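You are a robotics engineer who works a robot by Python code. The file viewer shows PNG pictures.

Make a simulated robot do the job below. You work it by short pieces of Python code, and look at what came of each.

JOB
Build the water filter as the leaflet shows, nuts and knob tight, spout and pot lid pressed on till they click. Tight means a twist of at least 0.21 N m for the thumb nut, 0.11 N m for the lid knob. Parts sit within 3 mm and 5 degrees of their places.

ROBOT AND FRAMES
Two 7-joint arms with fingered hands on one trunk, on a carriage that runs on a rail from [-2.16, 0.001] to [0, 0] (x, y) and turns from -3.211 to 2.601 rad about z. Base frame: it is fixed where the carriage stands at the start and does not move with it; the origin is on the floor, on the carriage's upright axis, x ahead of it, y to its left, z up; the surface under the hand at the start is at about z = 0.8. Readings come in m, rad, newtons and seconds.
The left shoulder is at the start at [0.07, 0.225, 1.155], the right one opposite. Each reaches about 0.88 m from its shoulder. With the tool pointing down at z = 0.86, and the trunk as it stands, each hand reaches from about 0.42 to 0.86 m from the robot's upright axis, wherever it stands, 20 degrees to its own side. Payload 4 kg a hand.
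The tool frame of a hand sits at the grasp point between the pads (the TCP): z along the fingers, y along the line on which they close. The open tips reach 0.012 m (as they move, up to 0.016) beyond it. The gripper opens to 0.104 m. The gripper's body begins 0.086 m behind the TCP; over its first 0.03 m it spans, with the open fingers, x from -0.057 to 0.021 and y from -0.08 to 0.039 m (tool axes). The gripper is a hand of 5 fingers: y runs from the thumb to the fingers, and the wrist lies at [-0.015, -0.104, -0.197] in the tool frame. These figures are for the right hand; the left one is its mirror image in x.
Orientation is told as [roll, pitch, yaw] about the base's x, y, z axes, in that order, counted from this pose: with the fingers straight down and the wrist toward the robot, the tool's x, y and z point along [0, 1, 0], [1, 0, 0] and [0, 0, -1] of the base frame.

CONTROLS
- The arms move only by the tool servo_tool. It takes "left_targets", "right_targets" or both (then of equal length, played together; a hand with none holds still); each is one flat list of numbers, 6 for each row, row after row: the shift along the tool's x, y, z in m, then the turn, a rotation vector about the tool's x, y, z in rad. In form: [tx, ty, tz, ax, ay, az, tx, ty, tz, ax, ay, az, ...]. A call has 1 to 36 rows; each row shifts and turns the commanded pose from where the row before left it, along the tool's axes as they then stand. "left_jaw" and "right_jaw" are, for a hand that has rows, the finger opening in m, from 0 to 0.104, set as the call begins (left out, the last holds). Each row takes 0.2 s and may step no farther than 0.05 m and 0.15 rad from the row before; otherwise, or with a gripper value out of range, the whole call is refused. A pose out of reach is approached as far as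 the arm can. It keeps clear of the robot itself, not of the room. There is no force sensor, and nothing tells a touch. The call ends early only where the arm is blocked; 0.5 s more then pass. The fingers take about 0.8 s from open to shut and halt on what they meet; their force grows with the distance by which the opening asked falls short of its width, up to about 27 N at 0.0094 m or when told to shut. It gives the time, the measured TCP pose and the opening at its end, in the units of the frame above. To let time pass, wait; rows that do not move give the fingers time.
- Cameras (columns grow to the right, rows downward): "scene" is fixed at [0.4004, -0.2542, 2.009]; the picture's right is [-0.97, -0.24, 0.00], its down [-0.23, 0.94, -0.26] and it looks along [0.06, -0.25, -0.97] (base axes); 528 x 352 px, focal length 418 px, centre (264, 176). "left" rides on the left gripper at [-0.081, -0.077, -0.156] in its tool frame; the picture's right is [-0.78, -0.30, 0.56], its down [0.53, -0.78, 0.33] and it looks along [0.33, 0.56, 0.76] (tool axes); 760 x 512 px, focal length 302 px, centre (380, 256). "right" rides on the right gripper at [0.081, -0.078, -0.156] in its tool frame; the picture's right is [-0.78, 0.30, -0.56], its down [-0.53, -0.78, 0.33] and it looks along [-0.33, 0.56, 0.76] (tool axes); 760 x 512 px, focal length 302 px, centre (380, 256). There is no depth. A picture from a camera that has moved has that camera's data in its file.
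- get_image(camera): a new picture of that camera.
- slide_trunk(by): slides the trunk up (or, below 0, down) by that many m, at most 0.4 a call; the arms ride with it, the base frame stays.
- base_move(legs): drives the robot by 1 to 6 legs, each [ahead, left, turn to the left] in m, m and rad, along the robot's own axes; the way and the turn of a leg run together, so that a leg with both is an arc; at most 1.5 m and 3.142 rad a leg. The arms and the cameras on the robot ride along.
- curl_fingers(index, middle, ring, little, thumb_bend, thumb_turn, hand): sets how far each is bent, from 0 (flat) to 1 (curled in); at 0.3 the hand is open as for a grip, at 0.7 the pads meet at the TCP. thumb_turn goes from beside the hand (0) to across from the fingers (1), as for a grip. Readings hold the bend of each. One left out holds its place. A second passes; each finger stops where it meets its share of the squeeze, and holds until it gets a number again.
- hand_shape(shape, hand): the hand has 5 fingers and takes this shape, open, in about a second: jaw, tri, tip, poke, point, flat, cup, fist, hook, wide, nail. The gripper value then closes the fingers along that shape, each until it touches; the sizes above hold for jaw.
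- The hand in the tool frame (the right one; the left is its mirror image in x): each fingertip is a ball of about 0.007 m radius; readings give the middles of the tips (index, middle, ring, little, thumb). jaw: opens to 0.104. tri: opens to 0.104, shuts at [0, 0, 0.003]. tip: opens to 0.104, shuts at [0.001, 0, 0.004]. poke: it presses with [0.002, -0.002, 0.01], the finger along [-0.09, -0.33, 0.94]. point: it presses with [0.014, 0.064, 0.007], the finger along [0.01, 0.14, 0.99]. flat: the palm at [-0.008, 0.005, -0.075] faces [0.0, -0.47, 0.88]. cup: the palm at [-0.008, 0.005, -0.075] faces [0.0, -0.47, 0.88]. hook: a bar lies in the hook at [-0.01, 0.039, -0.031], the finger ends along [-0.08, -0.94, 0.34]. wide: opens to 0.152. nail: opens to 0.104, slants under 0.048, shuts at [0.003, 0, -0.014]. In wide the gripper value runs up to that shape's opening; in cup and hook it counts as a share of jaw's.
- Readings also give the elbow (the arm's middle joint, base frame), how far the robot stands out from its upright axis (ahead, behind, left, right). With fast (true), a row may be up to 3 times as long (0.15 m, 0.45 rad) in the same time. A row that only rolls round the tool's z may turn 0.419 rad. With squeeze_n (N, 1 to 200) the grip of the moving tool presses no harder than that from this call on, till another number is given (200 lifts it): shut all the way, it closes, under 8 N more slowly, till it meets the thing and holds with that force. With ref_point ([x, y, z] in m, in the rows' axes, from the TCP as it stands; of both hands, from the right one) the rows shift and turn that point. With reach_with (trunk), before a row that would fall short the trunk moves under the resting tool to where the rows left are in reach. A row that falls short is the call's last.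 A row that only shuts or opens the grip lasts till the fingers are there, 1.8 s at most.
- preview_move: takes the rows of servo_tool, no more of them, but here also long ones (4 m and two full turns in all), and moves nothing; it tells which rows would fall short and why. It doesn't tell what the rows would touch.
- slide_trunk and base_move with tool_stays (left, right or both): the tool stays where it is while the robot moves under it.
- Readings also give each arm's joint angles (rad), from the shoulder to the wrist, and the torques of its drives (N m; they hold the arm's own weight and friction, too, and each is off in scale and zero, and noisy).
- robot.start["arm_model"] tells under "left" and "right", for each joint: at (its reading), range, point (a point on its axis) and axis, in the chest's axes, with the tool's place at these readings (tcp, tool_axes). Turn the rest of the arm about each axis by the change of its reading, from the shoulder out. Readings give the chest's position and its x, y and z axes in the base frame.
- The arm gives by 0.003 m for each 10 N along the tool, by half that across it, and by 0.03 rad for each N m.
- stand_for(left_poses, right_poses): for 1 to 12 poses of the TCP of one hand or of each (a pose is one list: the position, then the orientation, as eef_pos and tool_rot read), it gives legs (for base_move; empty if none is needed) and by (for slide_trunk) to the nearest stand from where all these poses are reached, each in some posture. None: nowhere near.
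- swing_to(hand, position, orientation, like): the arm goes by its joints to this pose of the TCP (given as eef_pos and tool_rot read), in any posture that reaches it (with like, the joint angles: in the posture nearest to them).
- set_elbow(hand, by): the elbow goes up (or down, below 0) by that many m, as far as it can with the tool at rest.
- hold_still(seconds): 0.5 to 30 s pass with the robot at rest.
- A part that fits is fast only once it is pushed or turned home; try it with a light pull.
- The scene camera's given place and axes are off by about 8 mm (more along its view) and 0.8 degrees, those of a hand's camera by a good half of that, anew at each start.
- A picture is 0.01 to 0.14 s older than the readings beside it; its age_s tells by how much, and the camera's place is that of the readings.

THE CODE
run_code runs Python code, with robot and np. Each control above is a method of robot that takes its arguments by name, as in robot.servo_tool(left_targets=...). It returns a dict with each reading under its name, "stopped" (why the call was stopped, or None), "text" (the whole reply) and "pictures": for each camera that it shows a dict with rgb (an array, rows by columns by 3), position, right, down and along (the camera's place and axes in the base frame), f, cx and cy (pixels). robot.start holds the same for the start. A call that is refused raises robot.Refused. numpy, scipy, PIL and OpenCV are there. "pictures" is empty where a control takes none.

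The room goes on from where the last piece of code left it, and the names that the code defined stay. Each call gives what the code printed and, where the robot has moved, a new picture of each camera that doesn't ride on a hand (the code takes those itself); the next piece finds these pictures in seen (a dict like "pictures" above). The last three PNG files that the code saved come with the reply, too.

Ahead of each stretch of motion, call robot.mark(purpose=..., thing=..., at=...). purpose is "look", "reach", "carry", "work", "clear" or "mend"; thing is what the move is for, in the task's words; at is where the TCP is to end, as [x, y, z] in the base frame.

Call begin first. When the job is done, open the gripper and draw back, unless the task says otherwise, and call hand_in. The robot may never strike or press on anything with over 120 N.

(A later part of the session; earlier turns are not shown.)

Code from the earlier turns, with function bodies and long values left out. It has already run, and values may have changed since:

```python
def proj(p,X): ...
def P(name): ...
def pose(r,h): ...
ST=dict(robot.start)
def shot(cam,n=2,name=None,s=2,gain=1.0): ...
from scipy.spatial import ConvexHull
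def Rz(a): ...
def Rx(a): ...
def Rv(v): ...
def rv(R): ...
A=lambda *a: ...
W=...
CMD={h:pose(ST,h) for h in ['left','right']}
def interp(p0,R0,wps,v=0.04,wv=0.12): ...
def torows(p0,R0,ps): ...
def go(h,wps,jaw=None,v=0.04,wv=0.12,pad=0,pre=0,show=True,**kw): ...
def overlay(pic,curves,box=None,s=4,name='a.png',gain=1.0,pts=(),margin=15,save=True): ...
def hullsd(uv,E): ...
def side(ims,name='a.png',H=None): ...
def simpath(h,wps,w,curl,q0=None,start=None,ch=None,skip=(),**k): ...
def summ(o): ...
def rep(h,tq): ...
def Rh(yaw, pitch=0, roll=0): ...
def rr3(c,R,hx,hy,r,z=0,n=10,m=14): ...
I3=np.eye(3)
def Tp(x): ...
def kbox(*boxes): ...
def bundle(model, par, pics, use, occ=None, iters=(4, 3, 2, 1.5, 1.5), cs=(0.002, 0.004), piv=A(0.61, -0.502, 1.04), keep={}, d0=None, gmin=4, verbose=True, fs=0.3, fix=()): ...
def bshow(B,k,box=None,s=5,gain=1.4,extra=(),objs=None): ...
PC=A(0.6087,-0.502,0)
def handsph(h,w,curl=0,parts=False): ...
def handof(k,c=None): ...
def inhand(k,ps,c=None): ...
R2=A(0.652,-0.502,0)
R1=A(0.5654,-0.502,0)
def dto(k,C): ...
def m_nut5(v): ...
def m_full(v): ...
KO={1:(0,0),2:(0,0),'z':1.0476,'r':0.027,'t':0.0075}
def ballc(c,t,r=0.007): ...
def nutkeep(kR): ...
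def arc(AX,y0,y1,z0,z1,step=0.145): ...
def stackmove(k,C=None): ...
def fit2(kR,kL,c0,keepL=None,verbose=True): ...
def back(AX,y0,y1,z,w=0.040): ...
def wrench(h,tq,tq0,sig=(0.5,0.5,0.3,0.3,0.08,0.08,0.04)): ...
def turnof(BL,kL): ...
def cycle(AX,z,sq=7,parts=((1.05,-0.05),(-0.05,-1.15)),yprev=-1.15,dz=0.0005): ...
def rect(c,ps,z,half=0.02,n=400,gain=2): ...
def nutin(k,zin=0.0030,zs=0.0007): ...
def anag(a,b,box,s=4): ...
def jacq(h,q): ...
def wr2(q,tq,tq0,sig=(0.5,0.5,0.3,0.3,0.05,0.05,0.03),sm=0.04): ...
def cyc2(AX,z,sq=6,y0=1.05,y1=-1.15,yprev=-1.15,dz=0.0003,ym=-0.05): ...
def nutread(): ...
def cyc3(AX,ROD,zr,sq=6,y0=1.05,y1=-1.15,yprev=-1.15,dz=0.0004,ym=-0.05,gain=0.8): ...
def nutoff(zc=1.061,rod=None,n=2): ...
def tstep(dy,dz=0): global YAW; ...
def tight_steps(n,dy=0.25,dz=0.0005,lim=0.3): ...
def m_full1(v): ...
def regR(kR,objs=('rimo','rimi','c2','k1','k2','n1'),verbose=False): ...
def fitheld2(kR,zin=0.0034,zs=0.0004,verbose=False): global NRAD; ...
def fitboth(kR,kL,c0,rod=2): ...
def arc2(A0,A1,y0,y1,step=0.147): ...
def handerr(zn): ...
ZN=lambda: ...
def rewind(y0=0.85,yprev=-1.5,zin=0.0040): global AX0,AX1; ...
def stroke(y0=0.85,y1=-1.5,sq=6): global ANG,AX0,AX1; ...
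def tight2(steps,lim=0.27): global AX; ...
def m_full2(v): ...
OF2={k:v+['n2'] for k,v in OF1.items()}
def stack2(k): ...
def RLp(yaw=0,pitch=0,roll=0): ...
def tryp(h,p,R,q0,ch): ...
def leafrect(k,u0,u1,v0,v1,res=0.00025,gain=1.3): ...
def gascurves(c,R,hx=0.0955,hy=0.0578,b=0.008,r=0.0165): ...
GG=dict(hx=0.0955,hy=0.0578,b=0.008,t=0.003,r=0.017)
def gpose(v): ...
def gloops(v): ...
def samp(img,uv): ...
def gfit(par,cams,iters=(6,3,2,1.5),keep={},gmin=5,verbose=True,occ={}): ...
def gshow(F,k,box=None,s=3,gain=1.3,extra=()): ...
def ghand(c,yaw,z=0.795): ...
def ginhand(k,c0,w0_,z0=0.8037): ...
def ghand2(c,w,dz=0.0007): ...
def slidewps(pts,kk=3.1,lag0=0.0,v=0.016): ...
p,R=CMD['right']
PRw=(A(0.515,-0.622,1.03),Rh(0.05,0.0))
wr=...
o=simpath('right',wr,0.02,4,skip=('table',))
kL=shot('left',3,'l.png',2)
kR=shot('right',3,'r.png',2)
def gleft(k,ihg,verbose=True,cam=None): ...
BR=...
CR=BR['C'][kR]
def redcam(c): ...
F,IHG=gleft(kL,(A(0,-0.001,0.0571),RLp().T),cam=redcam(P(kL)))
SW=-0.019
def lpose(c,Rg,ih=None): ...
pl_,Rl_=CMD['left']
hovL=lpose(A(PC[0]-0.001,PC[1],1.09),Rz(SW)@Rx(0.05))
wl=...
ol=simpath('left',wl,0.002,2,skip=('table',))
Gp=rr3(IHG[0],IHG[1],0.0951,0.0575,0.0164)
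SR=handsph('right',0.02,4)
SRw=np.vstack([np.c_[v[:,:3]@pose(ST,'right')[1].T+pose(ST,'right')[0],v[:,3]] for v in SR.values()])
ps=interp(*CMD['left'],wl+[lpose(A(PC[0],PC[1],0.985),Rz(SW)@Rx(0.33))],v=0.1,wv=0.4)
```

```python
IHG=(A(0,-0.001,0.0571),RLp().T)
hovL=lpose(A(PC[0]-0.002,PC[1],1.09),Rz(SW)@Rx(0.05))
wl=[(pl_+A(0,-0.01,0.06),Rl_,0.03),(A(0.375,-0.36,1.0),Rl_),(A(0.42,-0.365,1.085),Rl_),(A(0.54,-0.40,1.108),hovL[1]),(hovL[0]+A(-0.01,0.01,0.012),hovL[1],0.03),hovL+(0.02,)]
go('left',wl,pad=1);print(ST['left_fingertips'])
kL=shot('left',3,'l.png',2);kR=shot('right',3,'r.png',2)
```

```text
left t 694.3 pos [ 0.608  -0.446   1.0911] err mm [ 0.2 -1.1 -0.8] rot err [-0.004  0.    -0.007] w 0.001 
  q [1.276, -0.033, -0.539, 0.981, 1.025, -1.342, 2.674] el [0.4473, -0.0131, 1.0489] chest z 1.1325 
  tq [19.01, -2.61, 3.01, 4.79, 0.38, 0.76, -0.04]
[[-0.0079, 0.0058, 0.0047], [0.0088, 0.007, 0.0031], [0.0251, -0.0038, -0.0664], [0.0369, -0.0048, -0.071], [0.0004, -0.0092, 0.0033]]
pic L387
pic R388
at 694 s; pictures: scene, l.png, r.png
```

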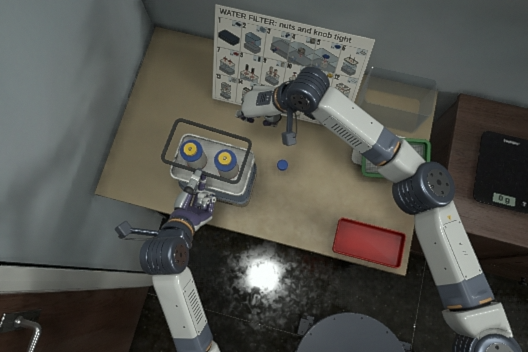

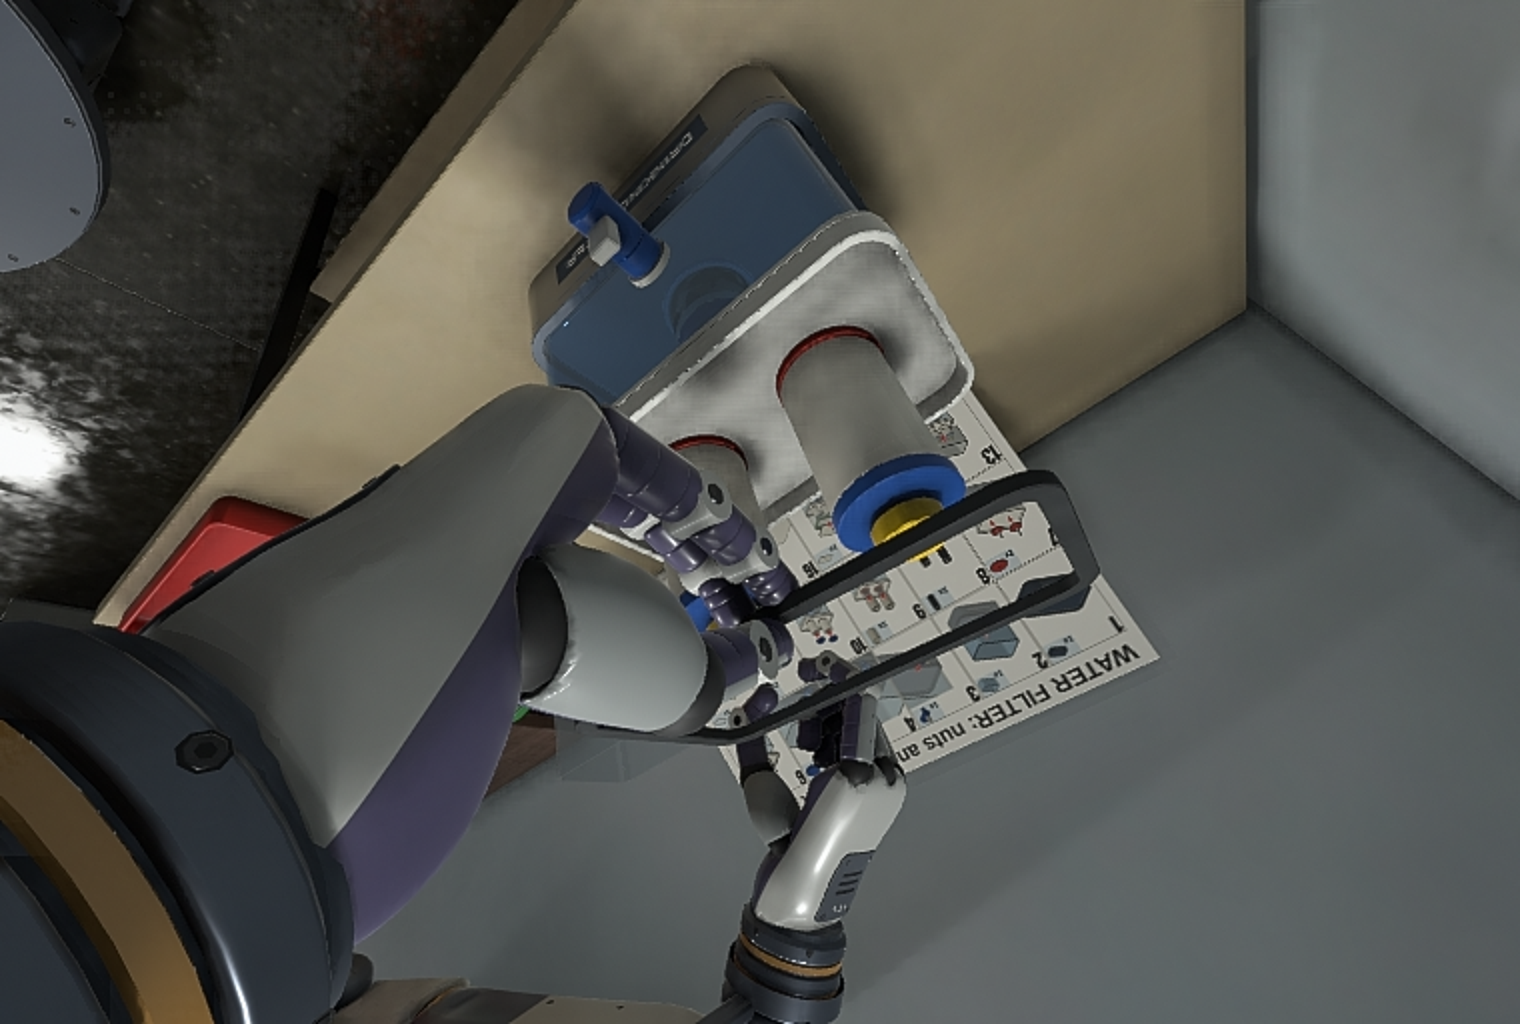

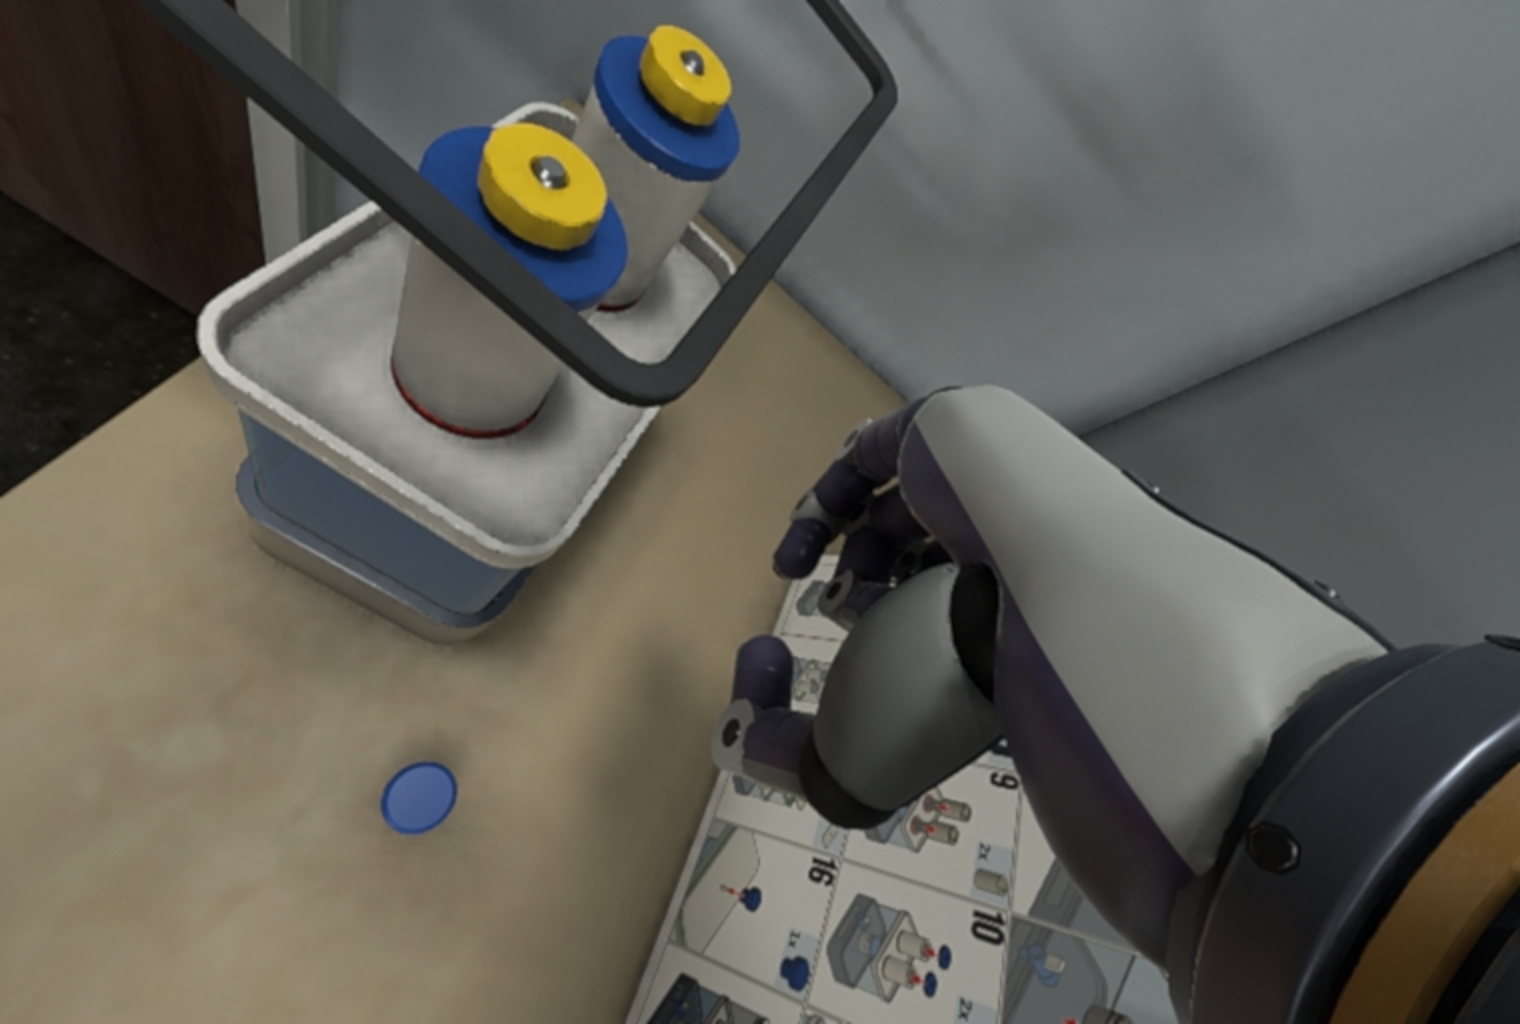

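```python
KO.update({1:(0.0001,0.0005),2:(-0.0001,-0.0006)})
def gkeep(c,v):
    L=gloops(v);pts=np.vstack([proj(c,l) for l in L]);from scipy.spatial import cKDTree;T=cKDTree(pts)
    return lambda uv,nr:T.query(uv)[0]>7
def regboth(kR,kL,gv=None,dL=None,verbose=True):
    d0={kR:dto(kR,CR),kL:dL if dL is not None else np.r_[0.003,0.001,-0.001,0,0,0.02]}
    keep={}
    if gv is not None:
        cl=dict(P(kL));keep={kR:gkeep(CR,gv)}
    B=bundle(m_full2,dict(kz=(1.0477,0.0001)),[kR,kL],{kR:['rimo','rimi','c1','c2','k1','k2','n1','n2'],kL:['rimo','rimi','c1','c2','k2','n2']},OF2,d0=d0,keep=keep,cs=(0.003,0.01),verbose=verbose)
    return B
gv0=dict(x=PC[0],y=PC[1],z=1.09,w=0,a=0.05,bb=0)
B=regboth(kR,kL,gv0);cR,cl=B['C'][kR],B['C'][kL];dL=B['ds'][kL] if isinstance(B['ds'],dict) else None
print(type(B['ds']))
def gboth(kR,kL,cR,cl,ihg,verbose=True,iters=(8,5,3,2,1.5)):
    p,R=handof(kL,cl);c0=p+R@ihg[0];Rg=R@ihg[1];w=np.arctan2(Rg[1,0],Rg[0,0]);r=rv(Rz(-w)@Rg)
    kp=lambda uv,nr:~((uv[:,0]<400)&(uv[:,1]<366)&(uv[:,1]>190))
    F=gfit(dict(x=(c0[0],0.002),y=(c0[1],0.002),z=(c0[2],0.003),w=(w,0.02),a=(r[0],0.05),bb=(r[1],0.03)),{kR:cR,kL:cl},iters=iters,keep={kL:kp},verbose=verbose)
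    ih=inhand(kL,gpose(F['v']),cl);bar=ih[0]+ih[1]@A(0,0.0536,0)
    print('off mm',((gpose(F['v'])[0]-PC)*1000).round(1)[:2],'in hand: centre',(ih[0]*1000).round(1),'bar',(bar*1000).round(1),'rot',rv(RLp()@ih[1]).round(3))
    return F,ih
F,ih=gboth(kR,kL,cR,cl,IHG)
side([gshow(F,kR),gshow(F,kL)],'a.png',520);side([bshow(B,kL,objs=['rimo','n2'])],'b.png',600)
```

```text
kz=1.0476±0.0001
{'R388': [-1.0, 0.2, -2.0, 1.0, 3.0, 22.3], 'L387': [1.2, 2.0, 0.4, -3.1, 0.9, 20.2]} [('R388', 'rimo', 135, 0.14), ('R388', 'rimi', 132, 0.24), ('R388', 'c1', 32, 0.56), ('R388', 'c2', 45, 0.13), ('R388', 'k1', 99, 0.28), ('R388', 'k2', 112, 0.24), ('R388', 'n1', 128, 0.15), ('R388', 'n2', 97, 0.19), ('L387', 'rimo', 120, 0.24), ('L387', 'rimi', 114, 0.13), ('L387', 'c1', 24, 0.23), ('L387', 'c2', 64, 0.13), ('L387', 'k2', 81, 0.17), ('L387', 'n2', 55, 0.16)]
<class 'dict'>
x=0.6069±0.0000  y=-0.5033±0.0000  z=1.0875±0.0000  w=-0.0218±0.0006  a=0.0430±0.0009  bb=-0.0465±0.0005 n [91, 88, 94, 89] res 0.26
off mm [-1.8 -1.3] in hand: centre [ 0.4 -0.4 59.1] bar [-0.4 -0.4  5.5] rot [-0.    -0.049 -0.016]
at 694 s; pictures: a.png, b.png
```

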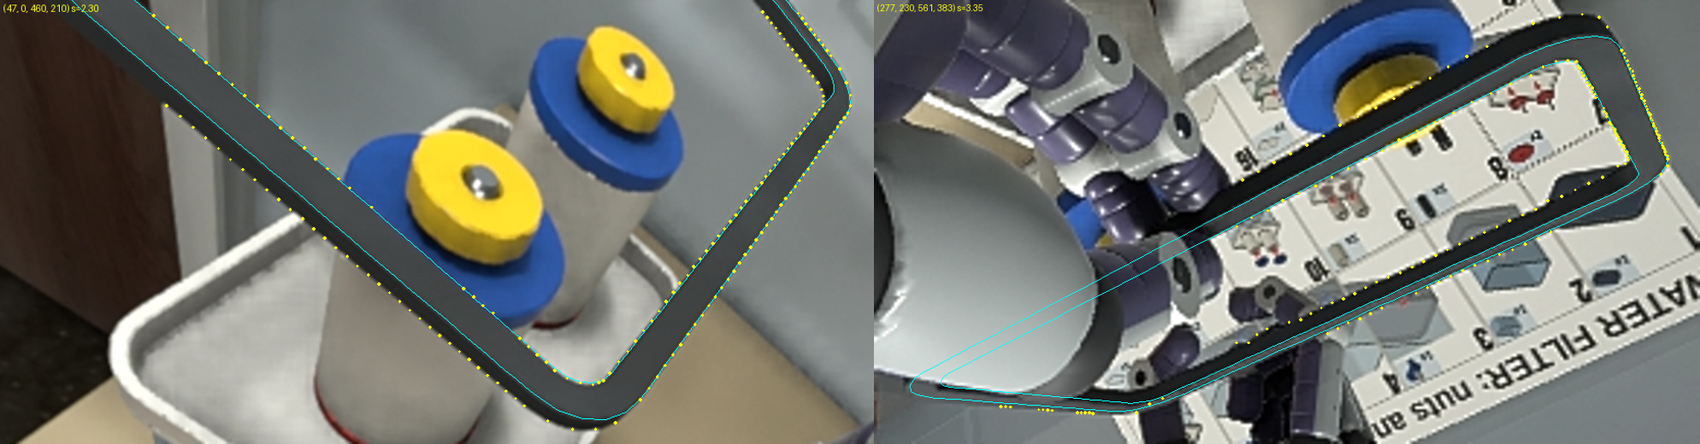

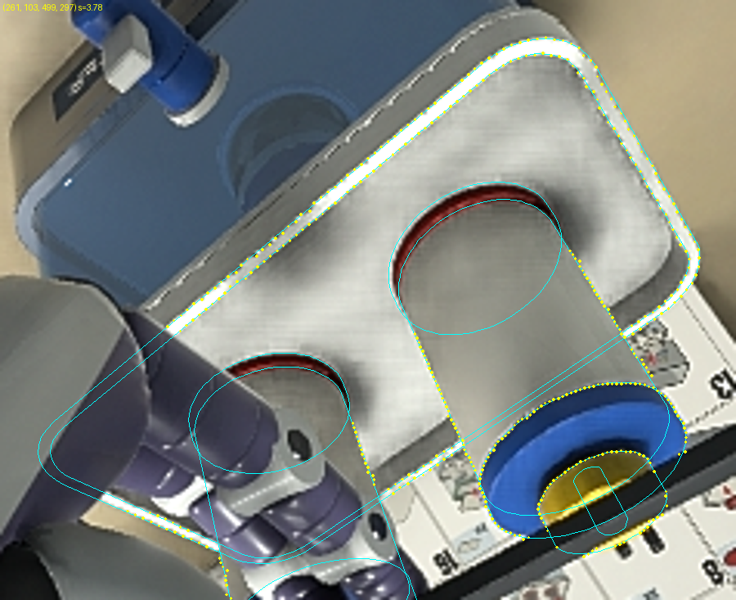

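```python
IHG=ih
def gtarget(al,gap=0.0018,dz=0.0004):
    Rg=Rx(al);e=A(PC[0],PC[1]-0.0591+gap,0.9624+dz);return e-Rg@A(0,-GG['hy'],-GG['t']/2),Rg
rim=np.vstack([rr3(PC*A(1,1,0),I3,0.1007-i,0.0629-i,0.0216-i,z,m=200) for i in(0,0.0019,0.0038) for z in(0.975,0.97,0.965)])
for al in(0.24,0.27,0.3,0.33,0.36):
    c,Rg=gtarget(al);pp,RR=lpose(c,Rg);out=[]
    for w in(0.0,0.008):
        S=handsph('left',w,2);out.append(min((round(1000*float((np.linalg.norm((v[:,:3]@RR.T+pp)[:,None]-rim[None],axis=-1)-v[:,3][:,None]).min()),1),k) for k,v in S.items()))
    print(al,pp.round(4),out)
S=handsph('left',0.001,2);Sw=lambda k:S[k][:,:3]@handof(kL,cl)[1].T+handof(kL,cl)[0]
overlay(cl,[ballc(cl,t,r) for t,r in zip(Sw('index')[::2],S['index'][::2,3])],box=(290,190,420,340),s=6,name='a.png',gain=1.5)
```

```text
0.24 [ 0.6082 -0.4466  0.9925] [(-6.8, 'middle'), (-6.5, 'middle')]
0.27 [ 0.6082 -0.4475  0.9959] [(-5.2, 'middle'), (-6.8, 'middle')]
0.3 [ 0.6082 -0.4486  0.9992] [(-3.0, 'middle'), (-4.1, 'middle')]
0.33 [ 0.6082 -0.4497  1.0025] [(0.4, 'middle'), (-1.9, 'middle')]
0.36 [ 0.6082 -0.4509  1.0058] [(4.0, 'middle'), (1.3, 'middle')]
at 694 s; pictures: a.png
```

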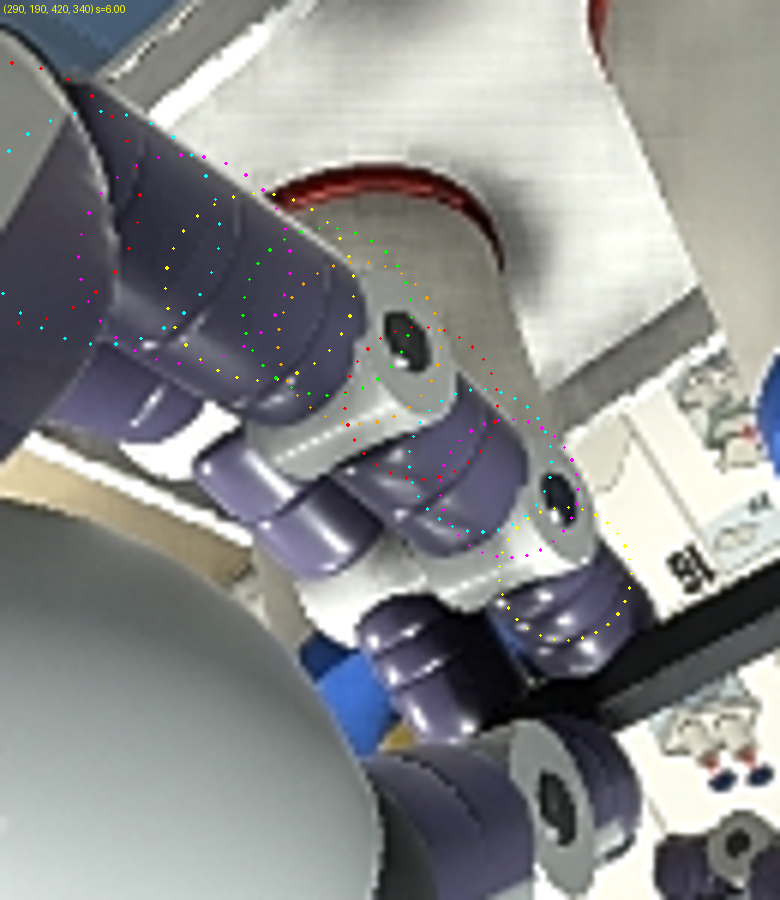

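```python
def relcmd(h,hm,hd):
    pc,Rc=CMD[h];return pc+Rc@hm[1].T@(hd[0]-hm[0]),Rc@hm[1].T@hd[1]
AL=0.35;cT,RT=gtarget(AL)
hm=handof(kL,cl)
goals=[(A(PC[0],PC[1]-0.001,1.05),Rx(0.17)),(cT+A(0,0.002,0.03),RT),(cT+A(0,0.002,0.0158),RT)]
wl=[relcmd('left',hm,lpose(*g))+(v,0.07) for g,v in zip(goals,(0.02,0.02,0.008))]
ol=simpath('left',wl,0.002,2,skip=('table',));summ(ol)
go('left',wl,pad=1)
def measure(ihg,gv,dL=None,iters=(5,3,2,1.5)):
    kL=shot('left',3);kR=shot('right',2)
    # first guess of the left camera from the last registration
    B=regboth(kR,kL,gv,dL=dL,verbose=False);cR,cl=B['C'][kR],B['C'][kL]
    kp=gkeep(cl,gv);B=bundle(m_full2,dict(kz=(1.0477,0.0001)),[kR,kL],{kR:['rimo','rimi','c1','c2','k1','k2','n1','n2'],kL:['rimo','rimi','c1','c2','k1','k2','n1','n2']},OF2,d0={k:B['ds'][k] for k in(kR,kL)},keep={kR:gkeep(cR,gv),kL:kp},cs=(0.003,0.01),iters=(2,1.5))
    cR,cl=B['C'][kR],B['C'][kL]
    F,ih=gboth(kR,kL,cR,cl,ihg,iters=iters);return kR,kL,B,F,ih
def gv_(g):r=rv(g[1]);return dict(x=g[0][0],y=g[0][1],z=g[0][2],w=0,a=r[0],bb=r[1])
kR,kL,B,F,ih=measure(IHG,gv_(goals[-1]),dL);print(goals[-1][0])
side([gshow(F,kR),gshow(F,kL)],'a.png',560)
```

```text
n 7 min clear (20, 'middle', 'plate') maxerr 0.0 max dq 0.08 q4max 0.94 end q [ 1.36 -0.16 -0.53  0.69  0.84 -1.5   2.66] el [ 0.43 -0.05  1.08] min el z 1.055
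left t 696.1 pos [ 0.6078 -0.4496  1.02  ] err mm [-0.6 -0.9 -2.7] rot err [ 0.003  0.003 -0.002] w 0.001 
  q [1.447, -0.066, -0.894, 0.688, 1.206, -1.379, 2.726] el [0.4507, -0.0325, 1.102] chest z 1.1327 
  tq [19.79, -1.71, 3.9, 3.26, 0.24, 0.54, -0.03]
pic L389
pic R390
kz=1.0476±0.0001
{'R390': [-1.3, 0.2, -1.9, 1.1, 3.1, 22.8], 'L389': [1.7, 0.7, -2.5, 1.7, 3.3, 21.2]} [('R390', 'rimo', 148, 0.26), ('R390', 'rimi', 145, 0.31), ('R390', 'c1', 39, 0.38), ('R390', 'c2', 46, 0.25), ('R390', 'k1', 147, 0.23), ('R390', 'k2', 111, 0.21), ('R390', 'n1', 128, 0.18), ('R390', 'n2', 97, 0.22), ('L389', 'rimo', 86, 0.28), ('L389', 'rimi', 65, 0.22), ('L389', 'c1', 43, 0.18), ('L389', 'c2', 69, 0.16), ('L389', 'k1', 97, 0.3), ('L389', 'k2', 123, 0.21), ('L389', 'n1', 80, 0.24), ('L389', 'n2', 108, 0.17)]
x=0.6087±0.0000  y=-0.5035±0.0000  z=0.9999±0.0001  w=0.0064±0.0007  a=0.3565±0.0011  bb=0.0010±0.0007 n [93, 127, 98, 62] res 0.47
off mm [-0.  -1.5] in hand: centre [ 0.8 -1.  58.3] bar [ 0.  -0.7  4.7] rot [-0.005 -0.051 -0.013]
[ 0.6087 -0.5041  1.0006]
at 696 s; pictures: scene, a.png
```

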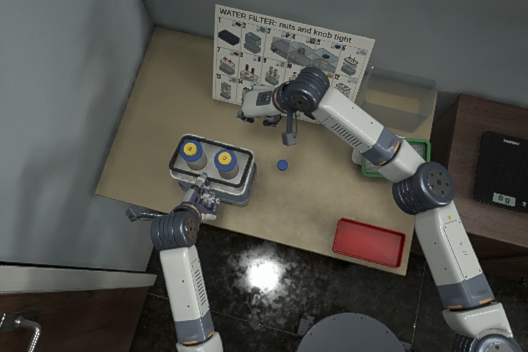

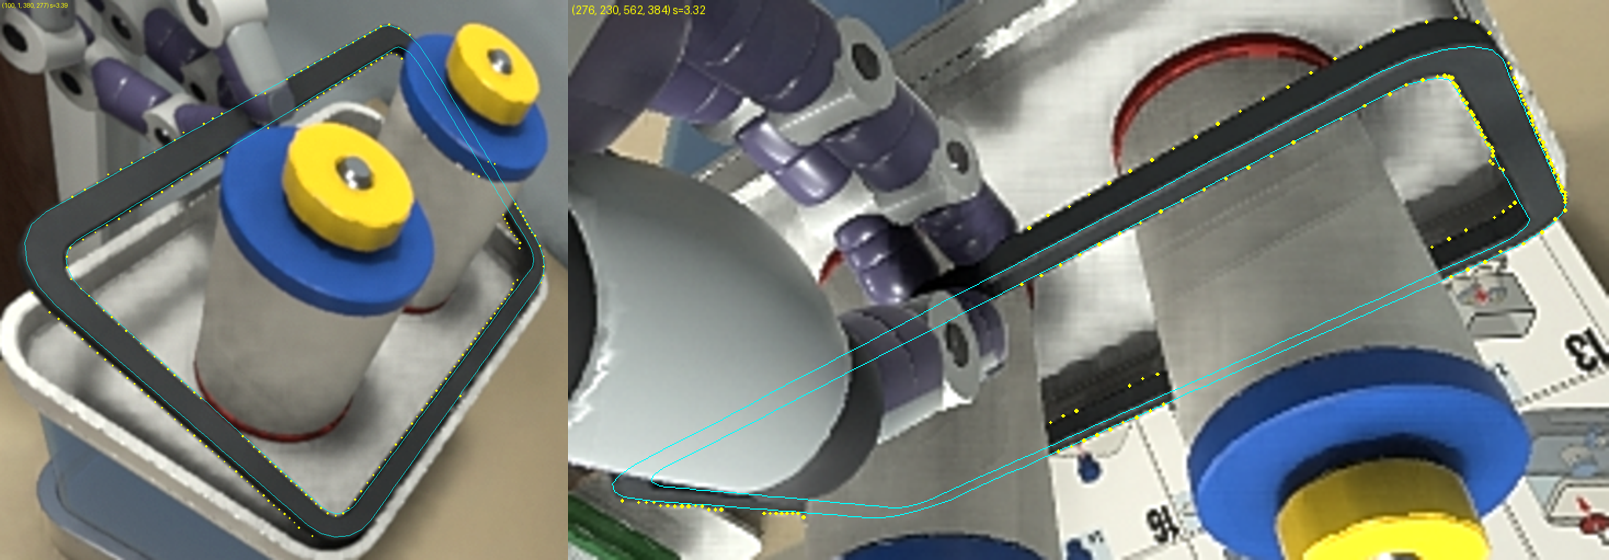

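```python
IHG=(0.5*(IHG[0]+ih[0]),IHG[1]@Rv(0.5*rv(IHG[1].T@ih[1])))
cl=B['C'][kL];hm=handof(kL,cl);dL=B['ds'][kL]
goals=[(cT+A(0,0.002,0.003),RT),(cT+A(0,0.0003,0.0003),RT)]
wl=[relcmd('left',hm,lpose(*g))+(v,) for g,v in zip(goals,(0.004,0.002))]
tq0=ST['left_joint torques']
go('left',wl,pad=1);rep('left',tq0)
kR,kL,B,F,ih=measure(IHG,gv_(goals[-1]),dL,iters=(3,2,1.5,1.5));print(goals[-1][0])
side([gshow(F,kR),gshow(F,kL)],'a.png',560)
kS=shot('scene',6)
side([overlay(kR,[],box=(90,120,380,300),s=4,save=False,gain=1.2),overlay(kS,[],box=(160,120,270,215),s=8,save=False,gain=1.2)],'b.png',720)
```

```text
left t 697.6 pos [ 0.6086 -0.4518  1.0061] err mm [ 0.  -1.2 -1.6] rot err [0.001 0.003 0.003] w 0.0002 
  q [1.449, -0.031, -1.025, 0.709, 1.319, -1.304, 2.74] el [0.4508, -0.022, 1.1048] chest z 1.1349 
  tq [19.57, -1.42, 3.76, 3.03, 0.2, 0.55, 0.04]
pos [ 0.6086 -0.4518  1.0061] err [ 0.  -1.2 -1.6] rot [0.001 0.003 0.003] F [-0.5  0.   0.4] w 0.0002
pic L391
pic R392
kz=1.0475±0.0001
{'R392': [-1.4, 0.0, -1.9, -1.3, 3.2, 22.6], 'L391': [2.3, 1.2, -1.0, 0.4, -0.1, 20.5]} [('R392', 'rimo', 123, 0.33), ('R392', 'rimi', 125, 0.28), ('R392', 'c1', 47, 0.32), ('R392', 'c2', 46, 0.37), ('R392', 'k1', 149, 0.27), ('R392', 'k2', 111, 0.24), ('R392', 'n1', 132, 0.15), ('R392', 'n2', 97, 0.23), ('L391', 'rimo', 95, 0.15), ('L391', 'rimi', 97, 0.31), ('L391', 'c1', 50, 0.14), ('L391', 'c2', 77, 0.12), ('L391', 'k1', 74, 0.47), ('L391', 'k2', 128, 0.28), ('L391', 'n1', 54, 0.28), ('L391', 'n2', 102, 0.21)]
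x=0.6081±0.0000  y=-0.5050±0.0000  z=0.9866±0.0001  w=-0.0007±0.0007  a=0.3199±0.0014  bb=-0.0324±0.0009 n [108, 129, 68, 61] res 0.5
off mm [-0.6 -3. ] in hand: centre [ 1.2 -1.7 57.9] bar [ 0.2 -0.1  4.4] rot [-0.031 -0.083 -0.016]
[ 0.6087 -0.5058  0.9851]
pic S393
at 698 s; pictures: scene, a.png, b.png
```

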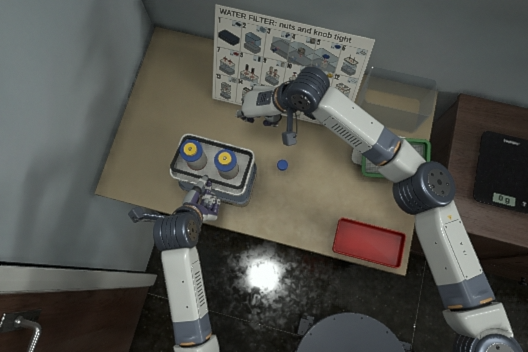

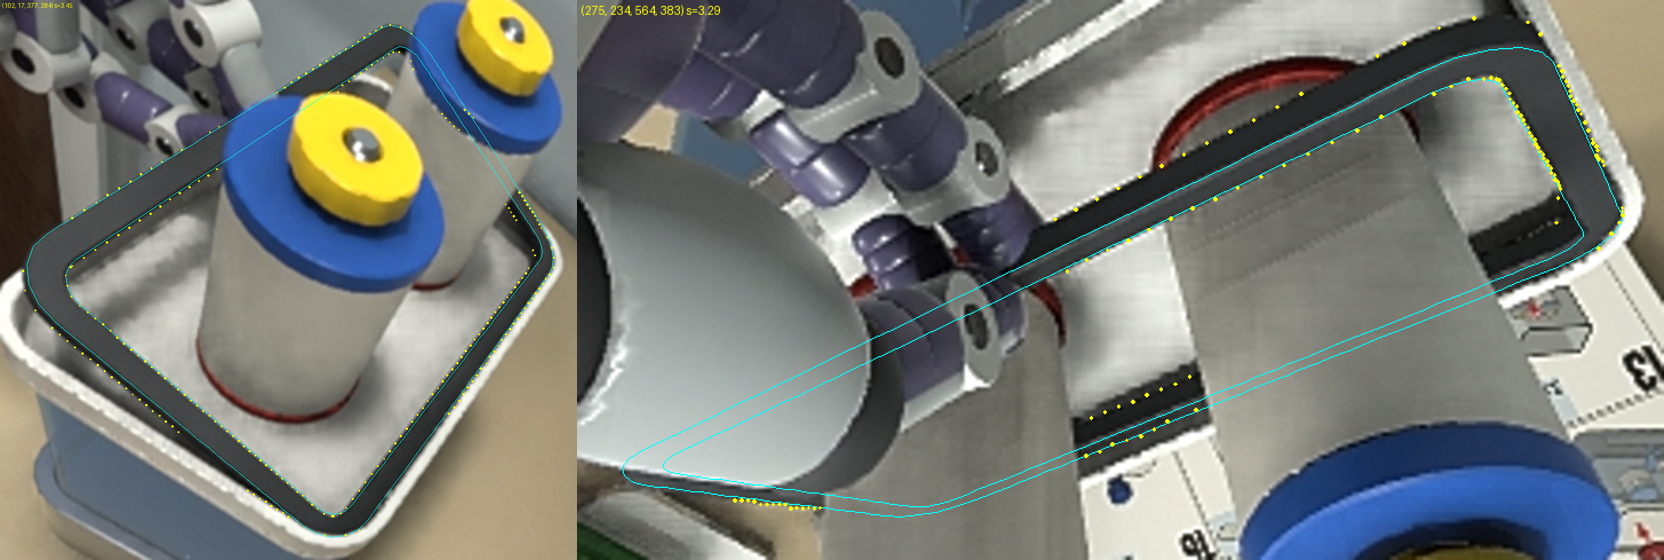

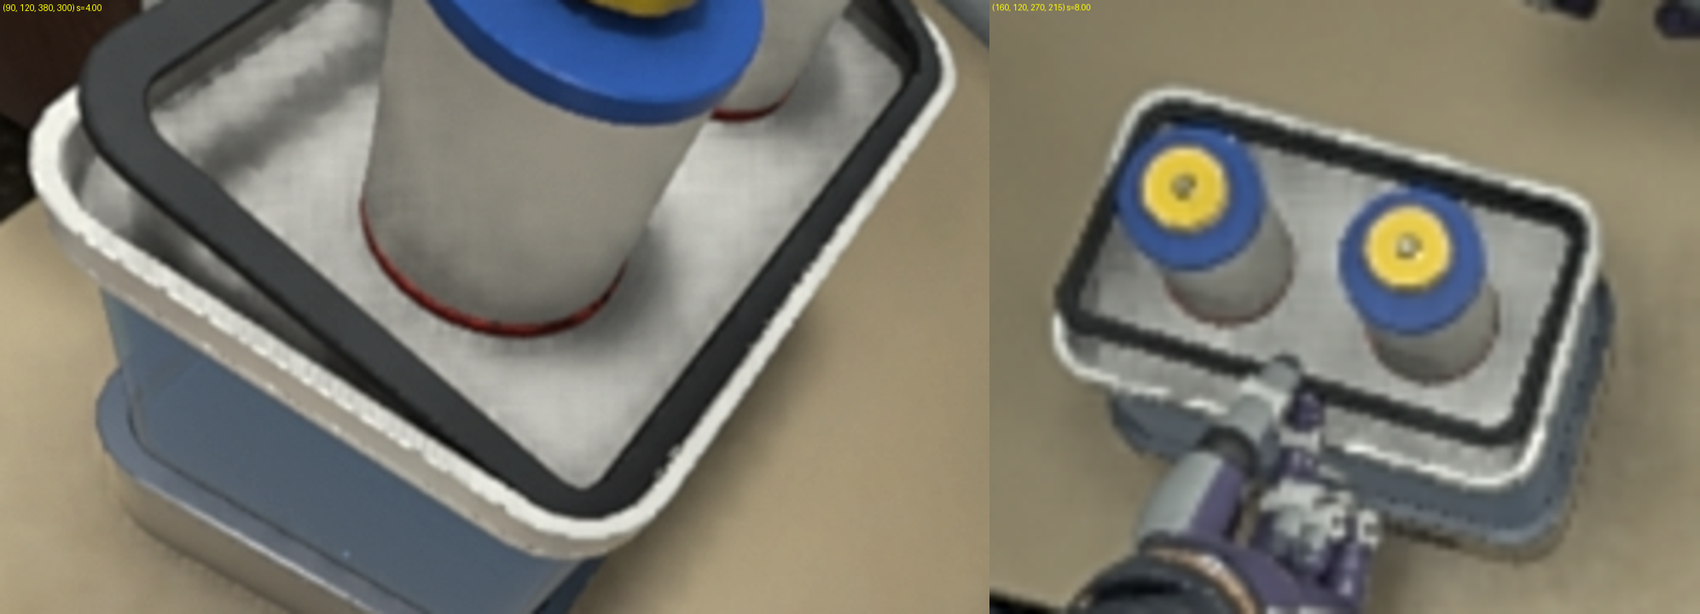

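```python
def occkeep(c,names=('c1','c2','k1','k2','n1','n2'),mar=2.5,front=None):
    M=m_full2({});H=[proj(c,M[n]) for n in names];H=[h[ConvexHull(h).vertices] for h in H]
    def f(uv,nr):
        ok=np.ones(len(uv),bool)
        for h in H:ok&=hullsd(uv,h)>mar
        return ok
    return f
cR,cl=B['C'][kR],B['C'][kL]
v=F['v']
kpL=lambda uv,nr:~((uv[:,0]<400)&(uv[:,1]<366)&(uv[:,1]>190))
side([overlay(cl,[],box=(480,225,600,345),s=7,save=False,gain=1.6),overlay(cR,[],box=(310,80,400,170),s=9,save=False,gain=1.6)],'a.png',810)
```

```text
at 698 s; pictures: a.png
```

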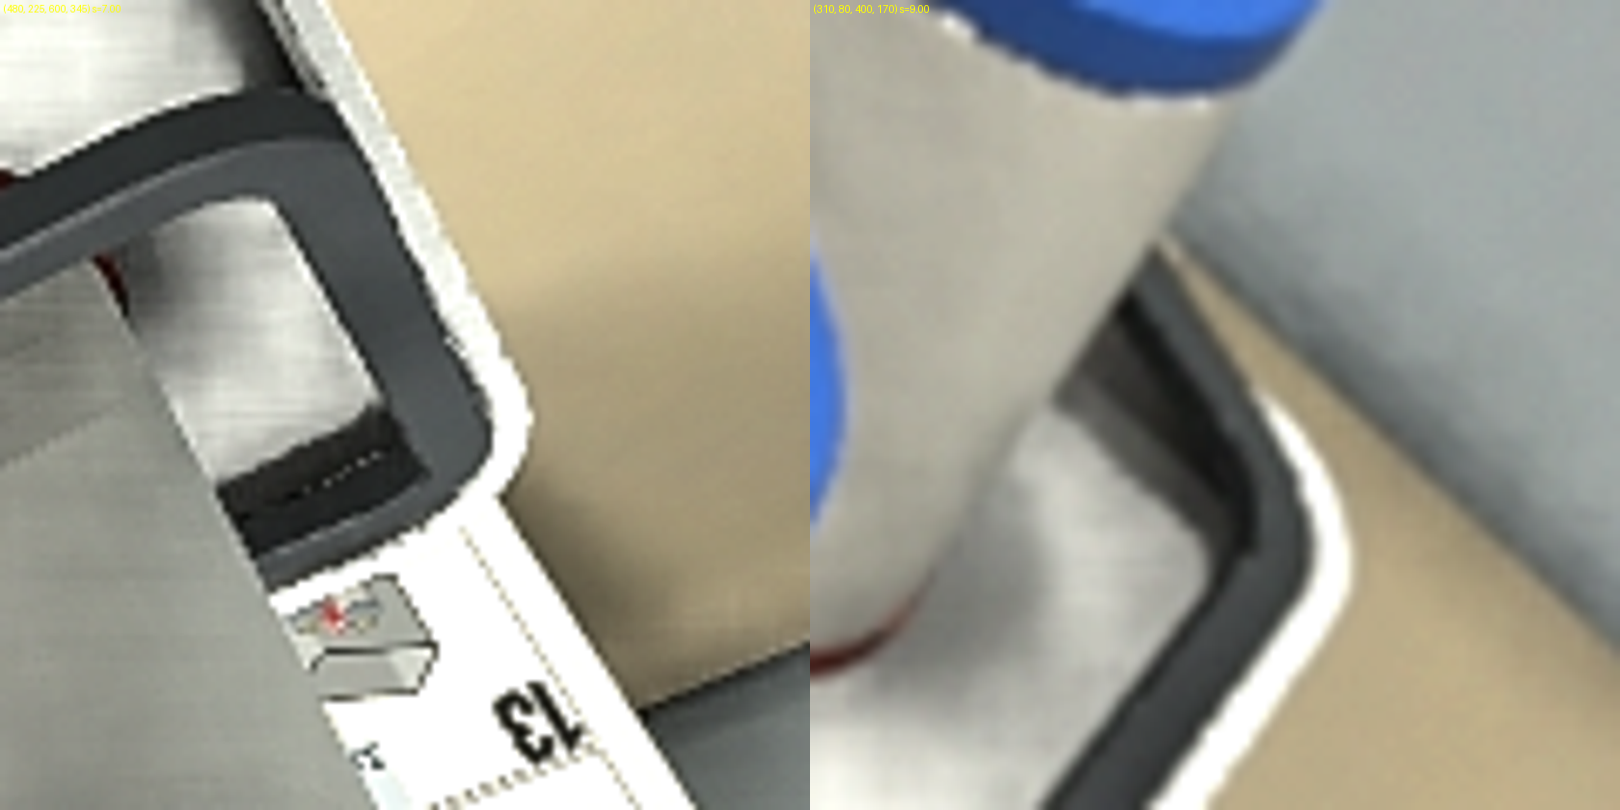

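```python
p,R=CMD['left']
go('left',[(p+A(-0.0013,0.0008,0.0005),R)],pad=2)
dL=B['ds'][kL]
kR,kL,B,F,ih=measure(ih,gv_(goals[-1]),dL,iters=(4,3,2,1.5,1.5))
side([gshow(F,kR),gshow(F,kL)],'a.png',560)
side([overlay(kL,[],box=(480,225,600,345),s=7,save=False,gain=1.6),overlay(kR,[],box=(310,80,400,170),s=9,save=False,gain=1.6)],'b.png',700)
```

```text
left t 698.3 pos [ 0.6071 -0.4505  1.007 ] err mm [-0.2 -0.7 -1.2] rot err [0.001 0.003 0.003] w 0.0001 
  q [1.449, -0.031, -1.025, 0.714, 1.319, -1.306, 2.744] el [0.4508, -0.022, 1.1048] chest z 1.1349 
  tq [20.33, -1.83, 4.02, 2.69, 0.36, 0.46, -0.05]
pic L394
pic R395
kz=1.0475±0.0000
{'R395': [-1.3, 0.1, -1.9, -0.8, 3.2, 22.6], 'L394': [1.2, 1.8, -2.2, 0.6, 1.9, 21.3]} [('R395', 'rimo', 121, 0.27), ('R395', 'rimi', 128, 0.26), ('R395', 'c1', 45, 0.42), ('R395', 'c2', 46, 0.3), ('R395', 'k1', 148, 0.22), ('R395', 'k2', 112, 0.25), ('R395', 'n1', 132, 0.15), ('R395', 'n2', 97, 0.25), ('L394', 'rimo', 95, 0.14), ('L394', 'rimi', 96, 0.22), ('L394', 'c1', 54, 0.17), ('L394', 'c2', 71, 0.13), ('L394', 'k1', 106, 0.28), ('L394', 'k2', 130, 0.27), ('L394', 'n1', 74, 0.23), ('L394', 'n2', 104, 0.25)]
x=0.6076±0.0001  y=-0.5048±0.0000  z=0.9874±0.0001  w=0.0027±0.0008  a=0.3228±0.0014  bb=-0.0379±0.0010 n [113, 130, 60, 51] res 0.5
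off mm [-1.1 -2.8] in hand: centre [ 0.9 -1.6 57.9] bar [ 0.1 -0.1  4.3] rot [-0.028 -0.088 -0.013]
at 698 s; pictures: scene, a.png, b.png
```

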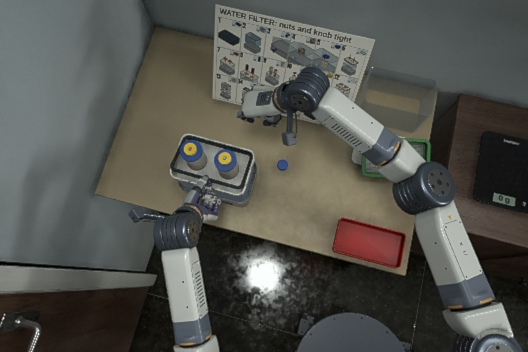

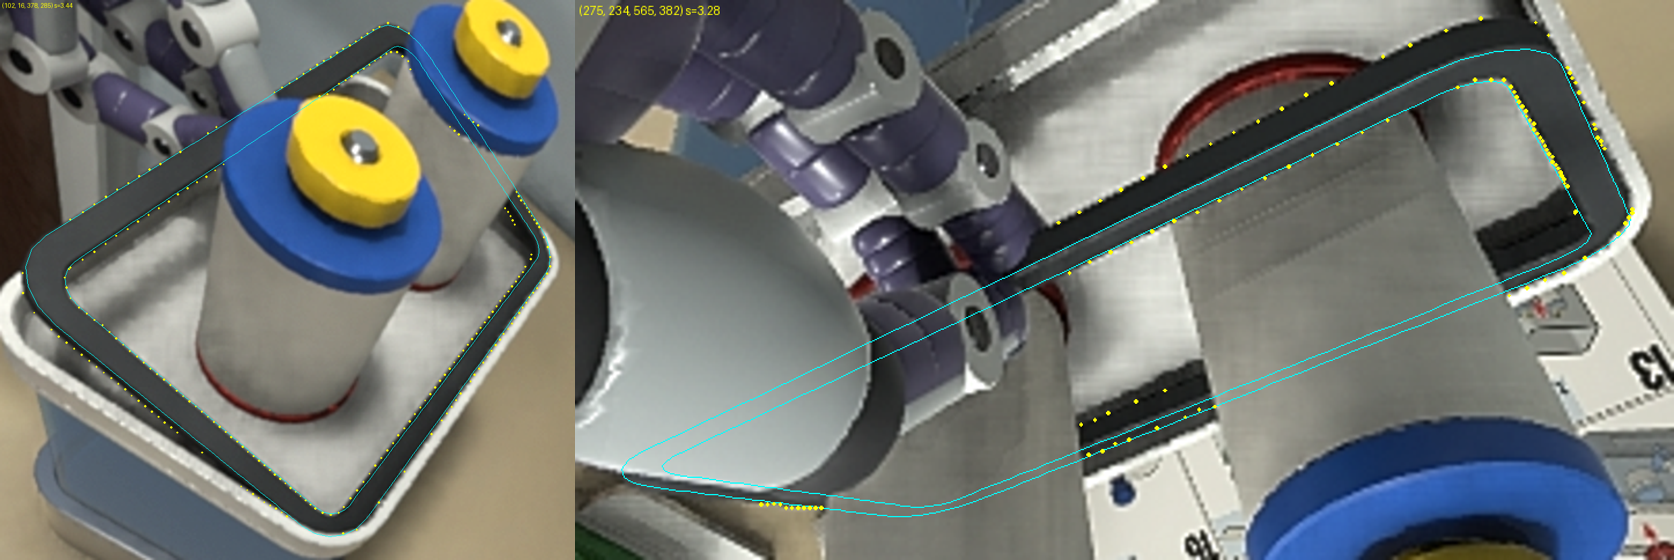

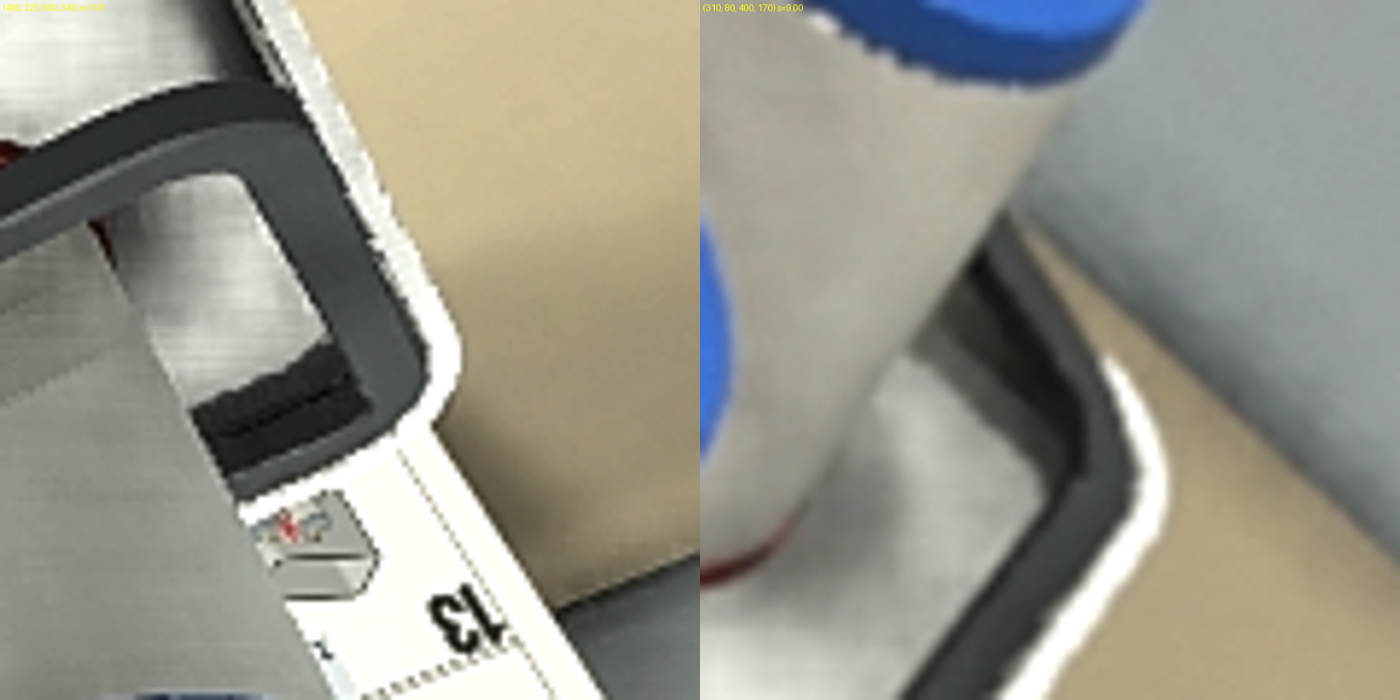

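```python
cR,cl=B['C'][kR],B['C'][kL]
def frontkeep(c,kp0=None,v=None):
    # drop edge points of the frame that lie behind a cartridge
    M=m_full2({});L=np.vstack(gloops(v));uvL=proj(c,L);cp=np.array(c['position']);from scipy.spatial import cKDTree;T=cKDTree(uvL)
    def f(uv,nr):
        X=L[T.query(uv)[1]];ok=np.ones(len(uv),bool)
        for n,cc in(('c1',R1),('k1',R1),('n1',R1),('c2',R2),('k2',R2),('n2',R2)):
            ok&=~((hullsd(proj(c,M[n]),uv)<2.5)&(np.linalg.norm((X-cp)[:,:2],axis=1)>np.linalg.norm((cc-cp)[:2])))
        if kp0 is not None:ok&=kp0(uv,nr)
        return ok
    return f
v=F['v']
par={k:(v[k],s) for k,s in dict(x=0.002,y=0.002,z=0.002,w=0.02,a=0.03,bb=0.03).items()}
par.update(hx=(0.0951,0.001),hy=(0.0575,0.001),b=(0.0078,0.0005),t=(0.0048,0.0005),r=(0.0164,0.002))
F=gfit(par,{kR:cR,kL:cl},iters=(2.5,2,1.5,1.5),keep={kR:frontkeep(cR,kbox((0,0,255,75)),v),kL:frontkeep(cl,kpL,v)})
side([gshow(F,kR),gshow(F,kL)],'a.png',560)
L=gloops(F['v']);inn=rr3(PC*A(1,1,0),I3,0.0969,0.0591,0.0178,m=60)
def sdin(X):
    q=np.abs(X[:,:2]-PC[:2])-A(0.0969,0.0591)+0.0178;return np.linalg.norm(np.maximum(q,0),axis=1)+np.minimum(q.max(1),0)-0.0178
for nm,l in(('top',L[0]),('bottom',L[1])):
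    m=l[:,2]<0.979
    for sx in(1,-1):
        mm=m&((l[:,0]-PC[0])*sx>0.07);X=l[mm];print(nm,sx,[(tuple(((x-PC*A(1,1,0))*1000).round(0)),round(1000*d,1)) for x,d in list(zip(X,sdin(X)))[::2]])
```

```text
x=0.6078±0.0000  y=-0.5052±0.0000  z=0.9869±0.0001  w=0.0060±0.0007  a=0.3387±0.0015  bb=-0.0333±0.0008  hx=0.0957±0.0001  hy=0.0583±0.0001  b=0.0080±0.0001  t=0.0053±0.0001  r=0.0168±0.0003 n [108, 120, 73, 58] res 0.25
top 1 [((np.float64(70.0), np.float64(-59.0), np.float64(972.0)), np.float64(-0.1)), ((np.float64(79.0), np.float64(-59.0), np.float64(973.0)), np.float64(-0.1)), ((np.float64(88.0), np.float64(-56.0), np.float64(974.0)), np.float64(-0.5)), ((np.float64(94.0), np.float64(-48.0), np.float64(977.0)), np.float64(-1.1))]
top -1 [((np.float64(-96.0), np.float64(-25.0), np.float64(979.0)), np.float64(-0.5)), ((np.float64(-96.0), np.float64(-29.0), np.float64(977.0)), np.float64(-0.5)), ((np.float64(-96.0), np.float64(-33.0), np.float64(976.0)), np.float64(-0.5)), ((np.float64(-96.0), np.float64(-37.0), np.float64(975.0)), np.float64(-0.6)), ((np.float64(-96.0), np.float64(-41.0), np.float64(973.0)), np.float64(-0.6)), ((np.float64(-95.0), np.float64(-48.0), np.float64(971.0)), np.float64(-0.2)), ((np.float64(-89.0), np.float64(-56.0), np.float64(968.0)), np.float64(0.0)), ((np.float64(-79.0), np.float64(-59.0), np.float64(967.0)), np.float64(-0.1)), ((np.float64(-71.0), np.float64(-59.0), np.float64(968.0)), np.float64(-0.1))]
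bottom 1 [((np.float64(71.0), np.float64(-57.0), np.float64(967.0)), np.float64(-1.9)), ((np.float64(79.0), np.float64(-57.0), np.float64(968.0)), np.float64(-1.9)), ((np.float64(89.0), np.float64(-54.0), np.float64(969.0)), np.float64(-1.8)), ((np.float64(95.0), np.float64(-46.0), np.float64(972.0)), np.float64(-1.6)), ((np.float64(95.0), np.float64(-39.0), np.float64(974.0)), np.float64(-1.6)), ((np.float64(95.0), np.float64(-35.0), np.float64(976.0)), np.float64(-1.7)), ((np.float64(95.0), np.float64(-31.0), np.float64(977.0)), np.float64(-1.7)), ((np.float64(95.0), np.float64(-27.0), np.float64(979.0)), np.float64(-1.8))]
bottom -1 [((np.float64(-96.0), np.float64(-9.0), np.float64(979.0)), np.float64(-0.5)), ((np.float64(-96.0), np.float64(-13.0), np.float64(977.0)), np.float64(-0.5)), ((np.float64(-96.0), np.float64(-17.0), np.float64(976.0)), np.float64(-0.5)), ((np.float64(-96.0), np.float64(-21.0), np.float64(975.0)), np.float64(-0.6)), ((np.float64(-96.0), np.float64(-25.0), np.float64(973.0)), np.float64(-0.6)), ((np.float64(-96.0), np.float64(-29.0), np.float64(972.0)), np.float64(-0.7)), ((np.float64(-96.0), np.float64(-33.0), np.float64(970.0)), np.float64(-0.7)), ((np.float64(-96.0), np.float64(-37.0), np.float64(969.0)), np.float64(-0.8)), ((np.float64(-96.0), np.float64(-41.0), np.float64(967.0)), np.float64(-0.8)), ((np.float64(-93.0), np.float64(-51.0), np.float64(964.0)), np.float64(-1.2)), ((np.float64(-84.0), np.float64(-56.0), np.float64(963.0)), np.float64(-1.7)), ((np.float64(-75.0), np.float64(-57.0), np.float64(963.0)), np.float64(-1.8))]
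at 698 s; pictures: a.png
```

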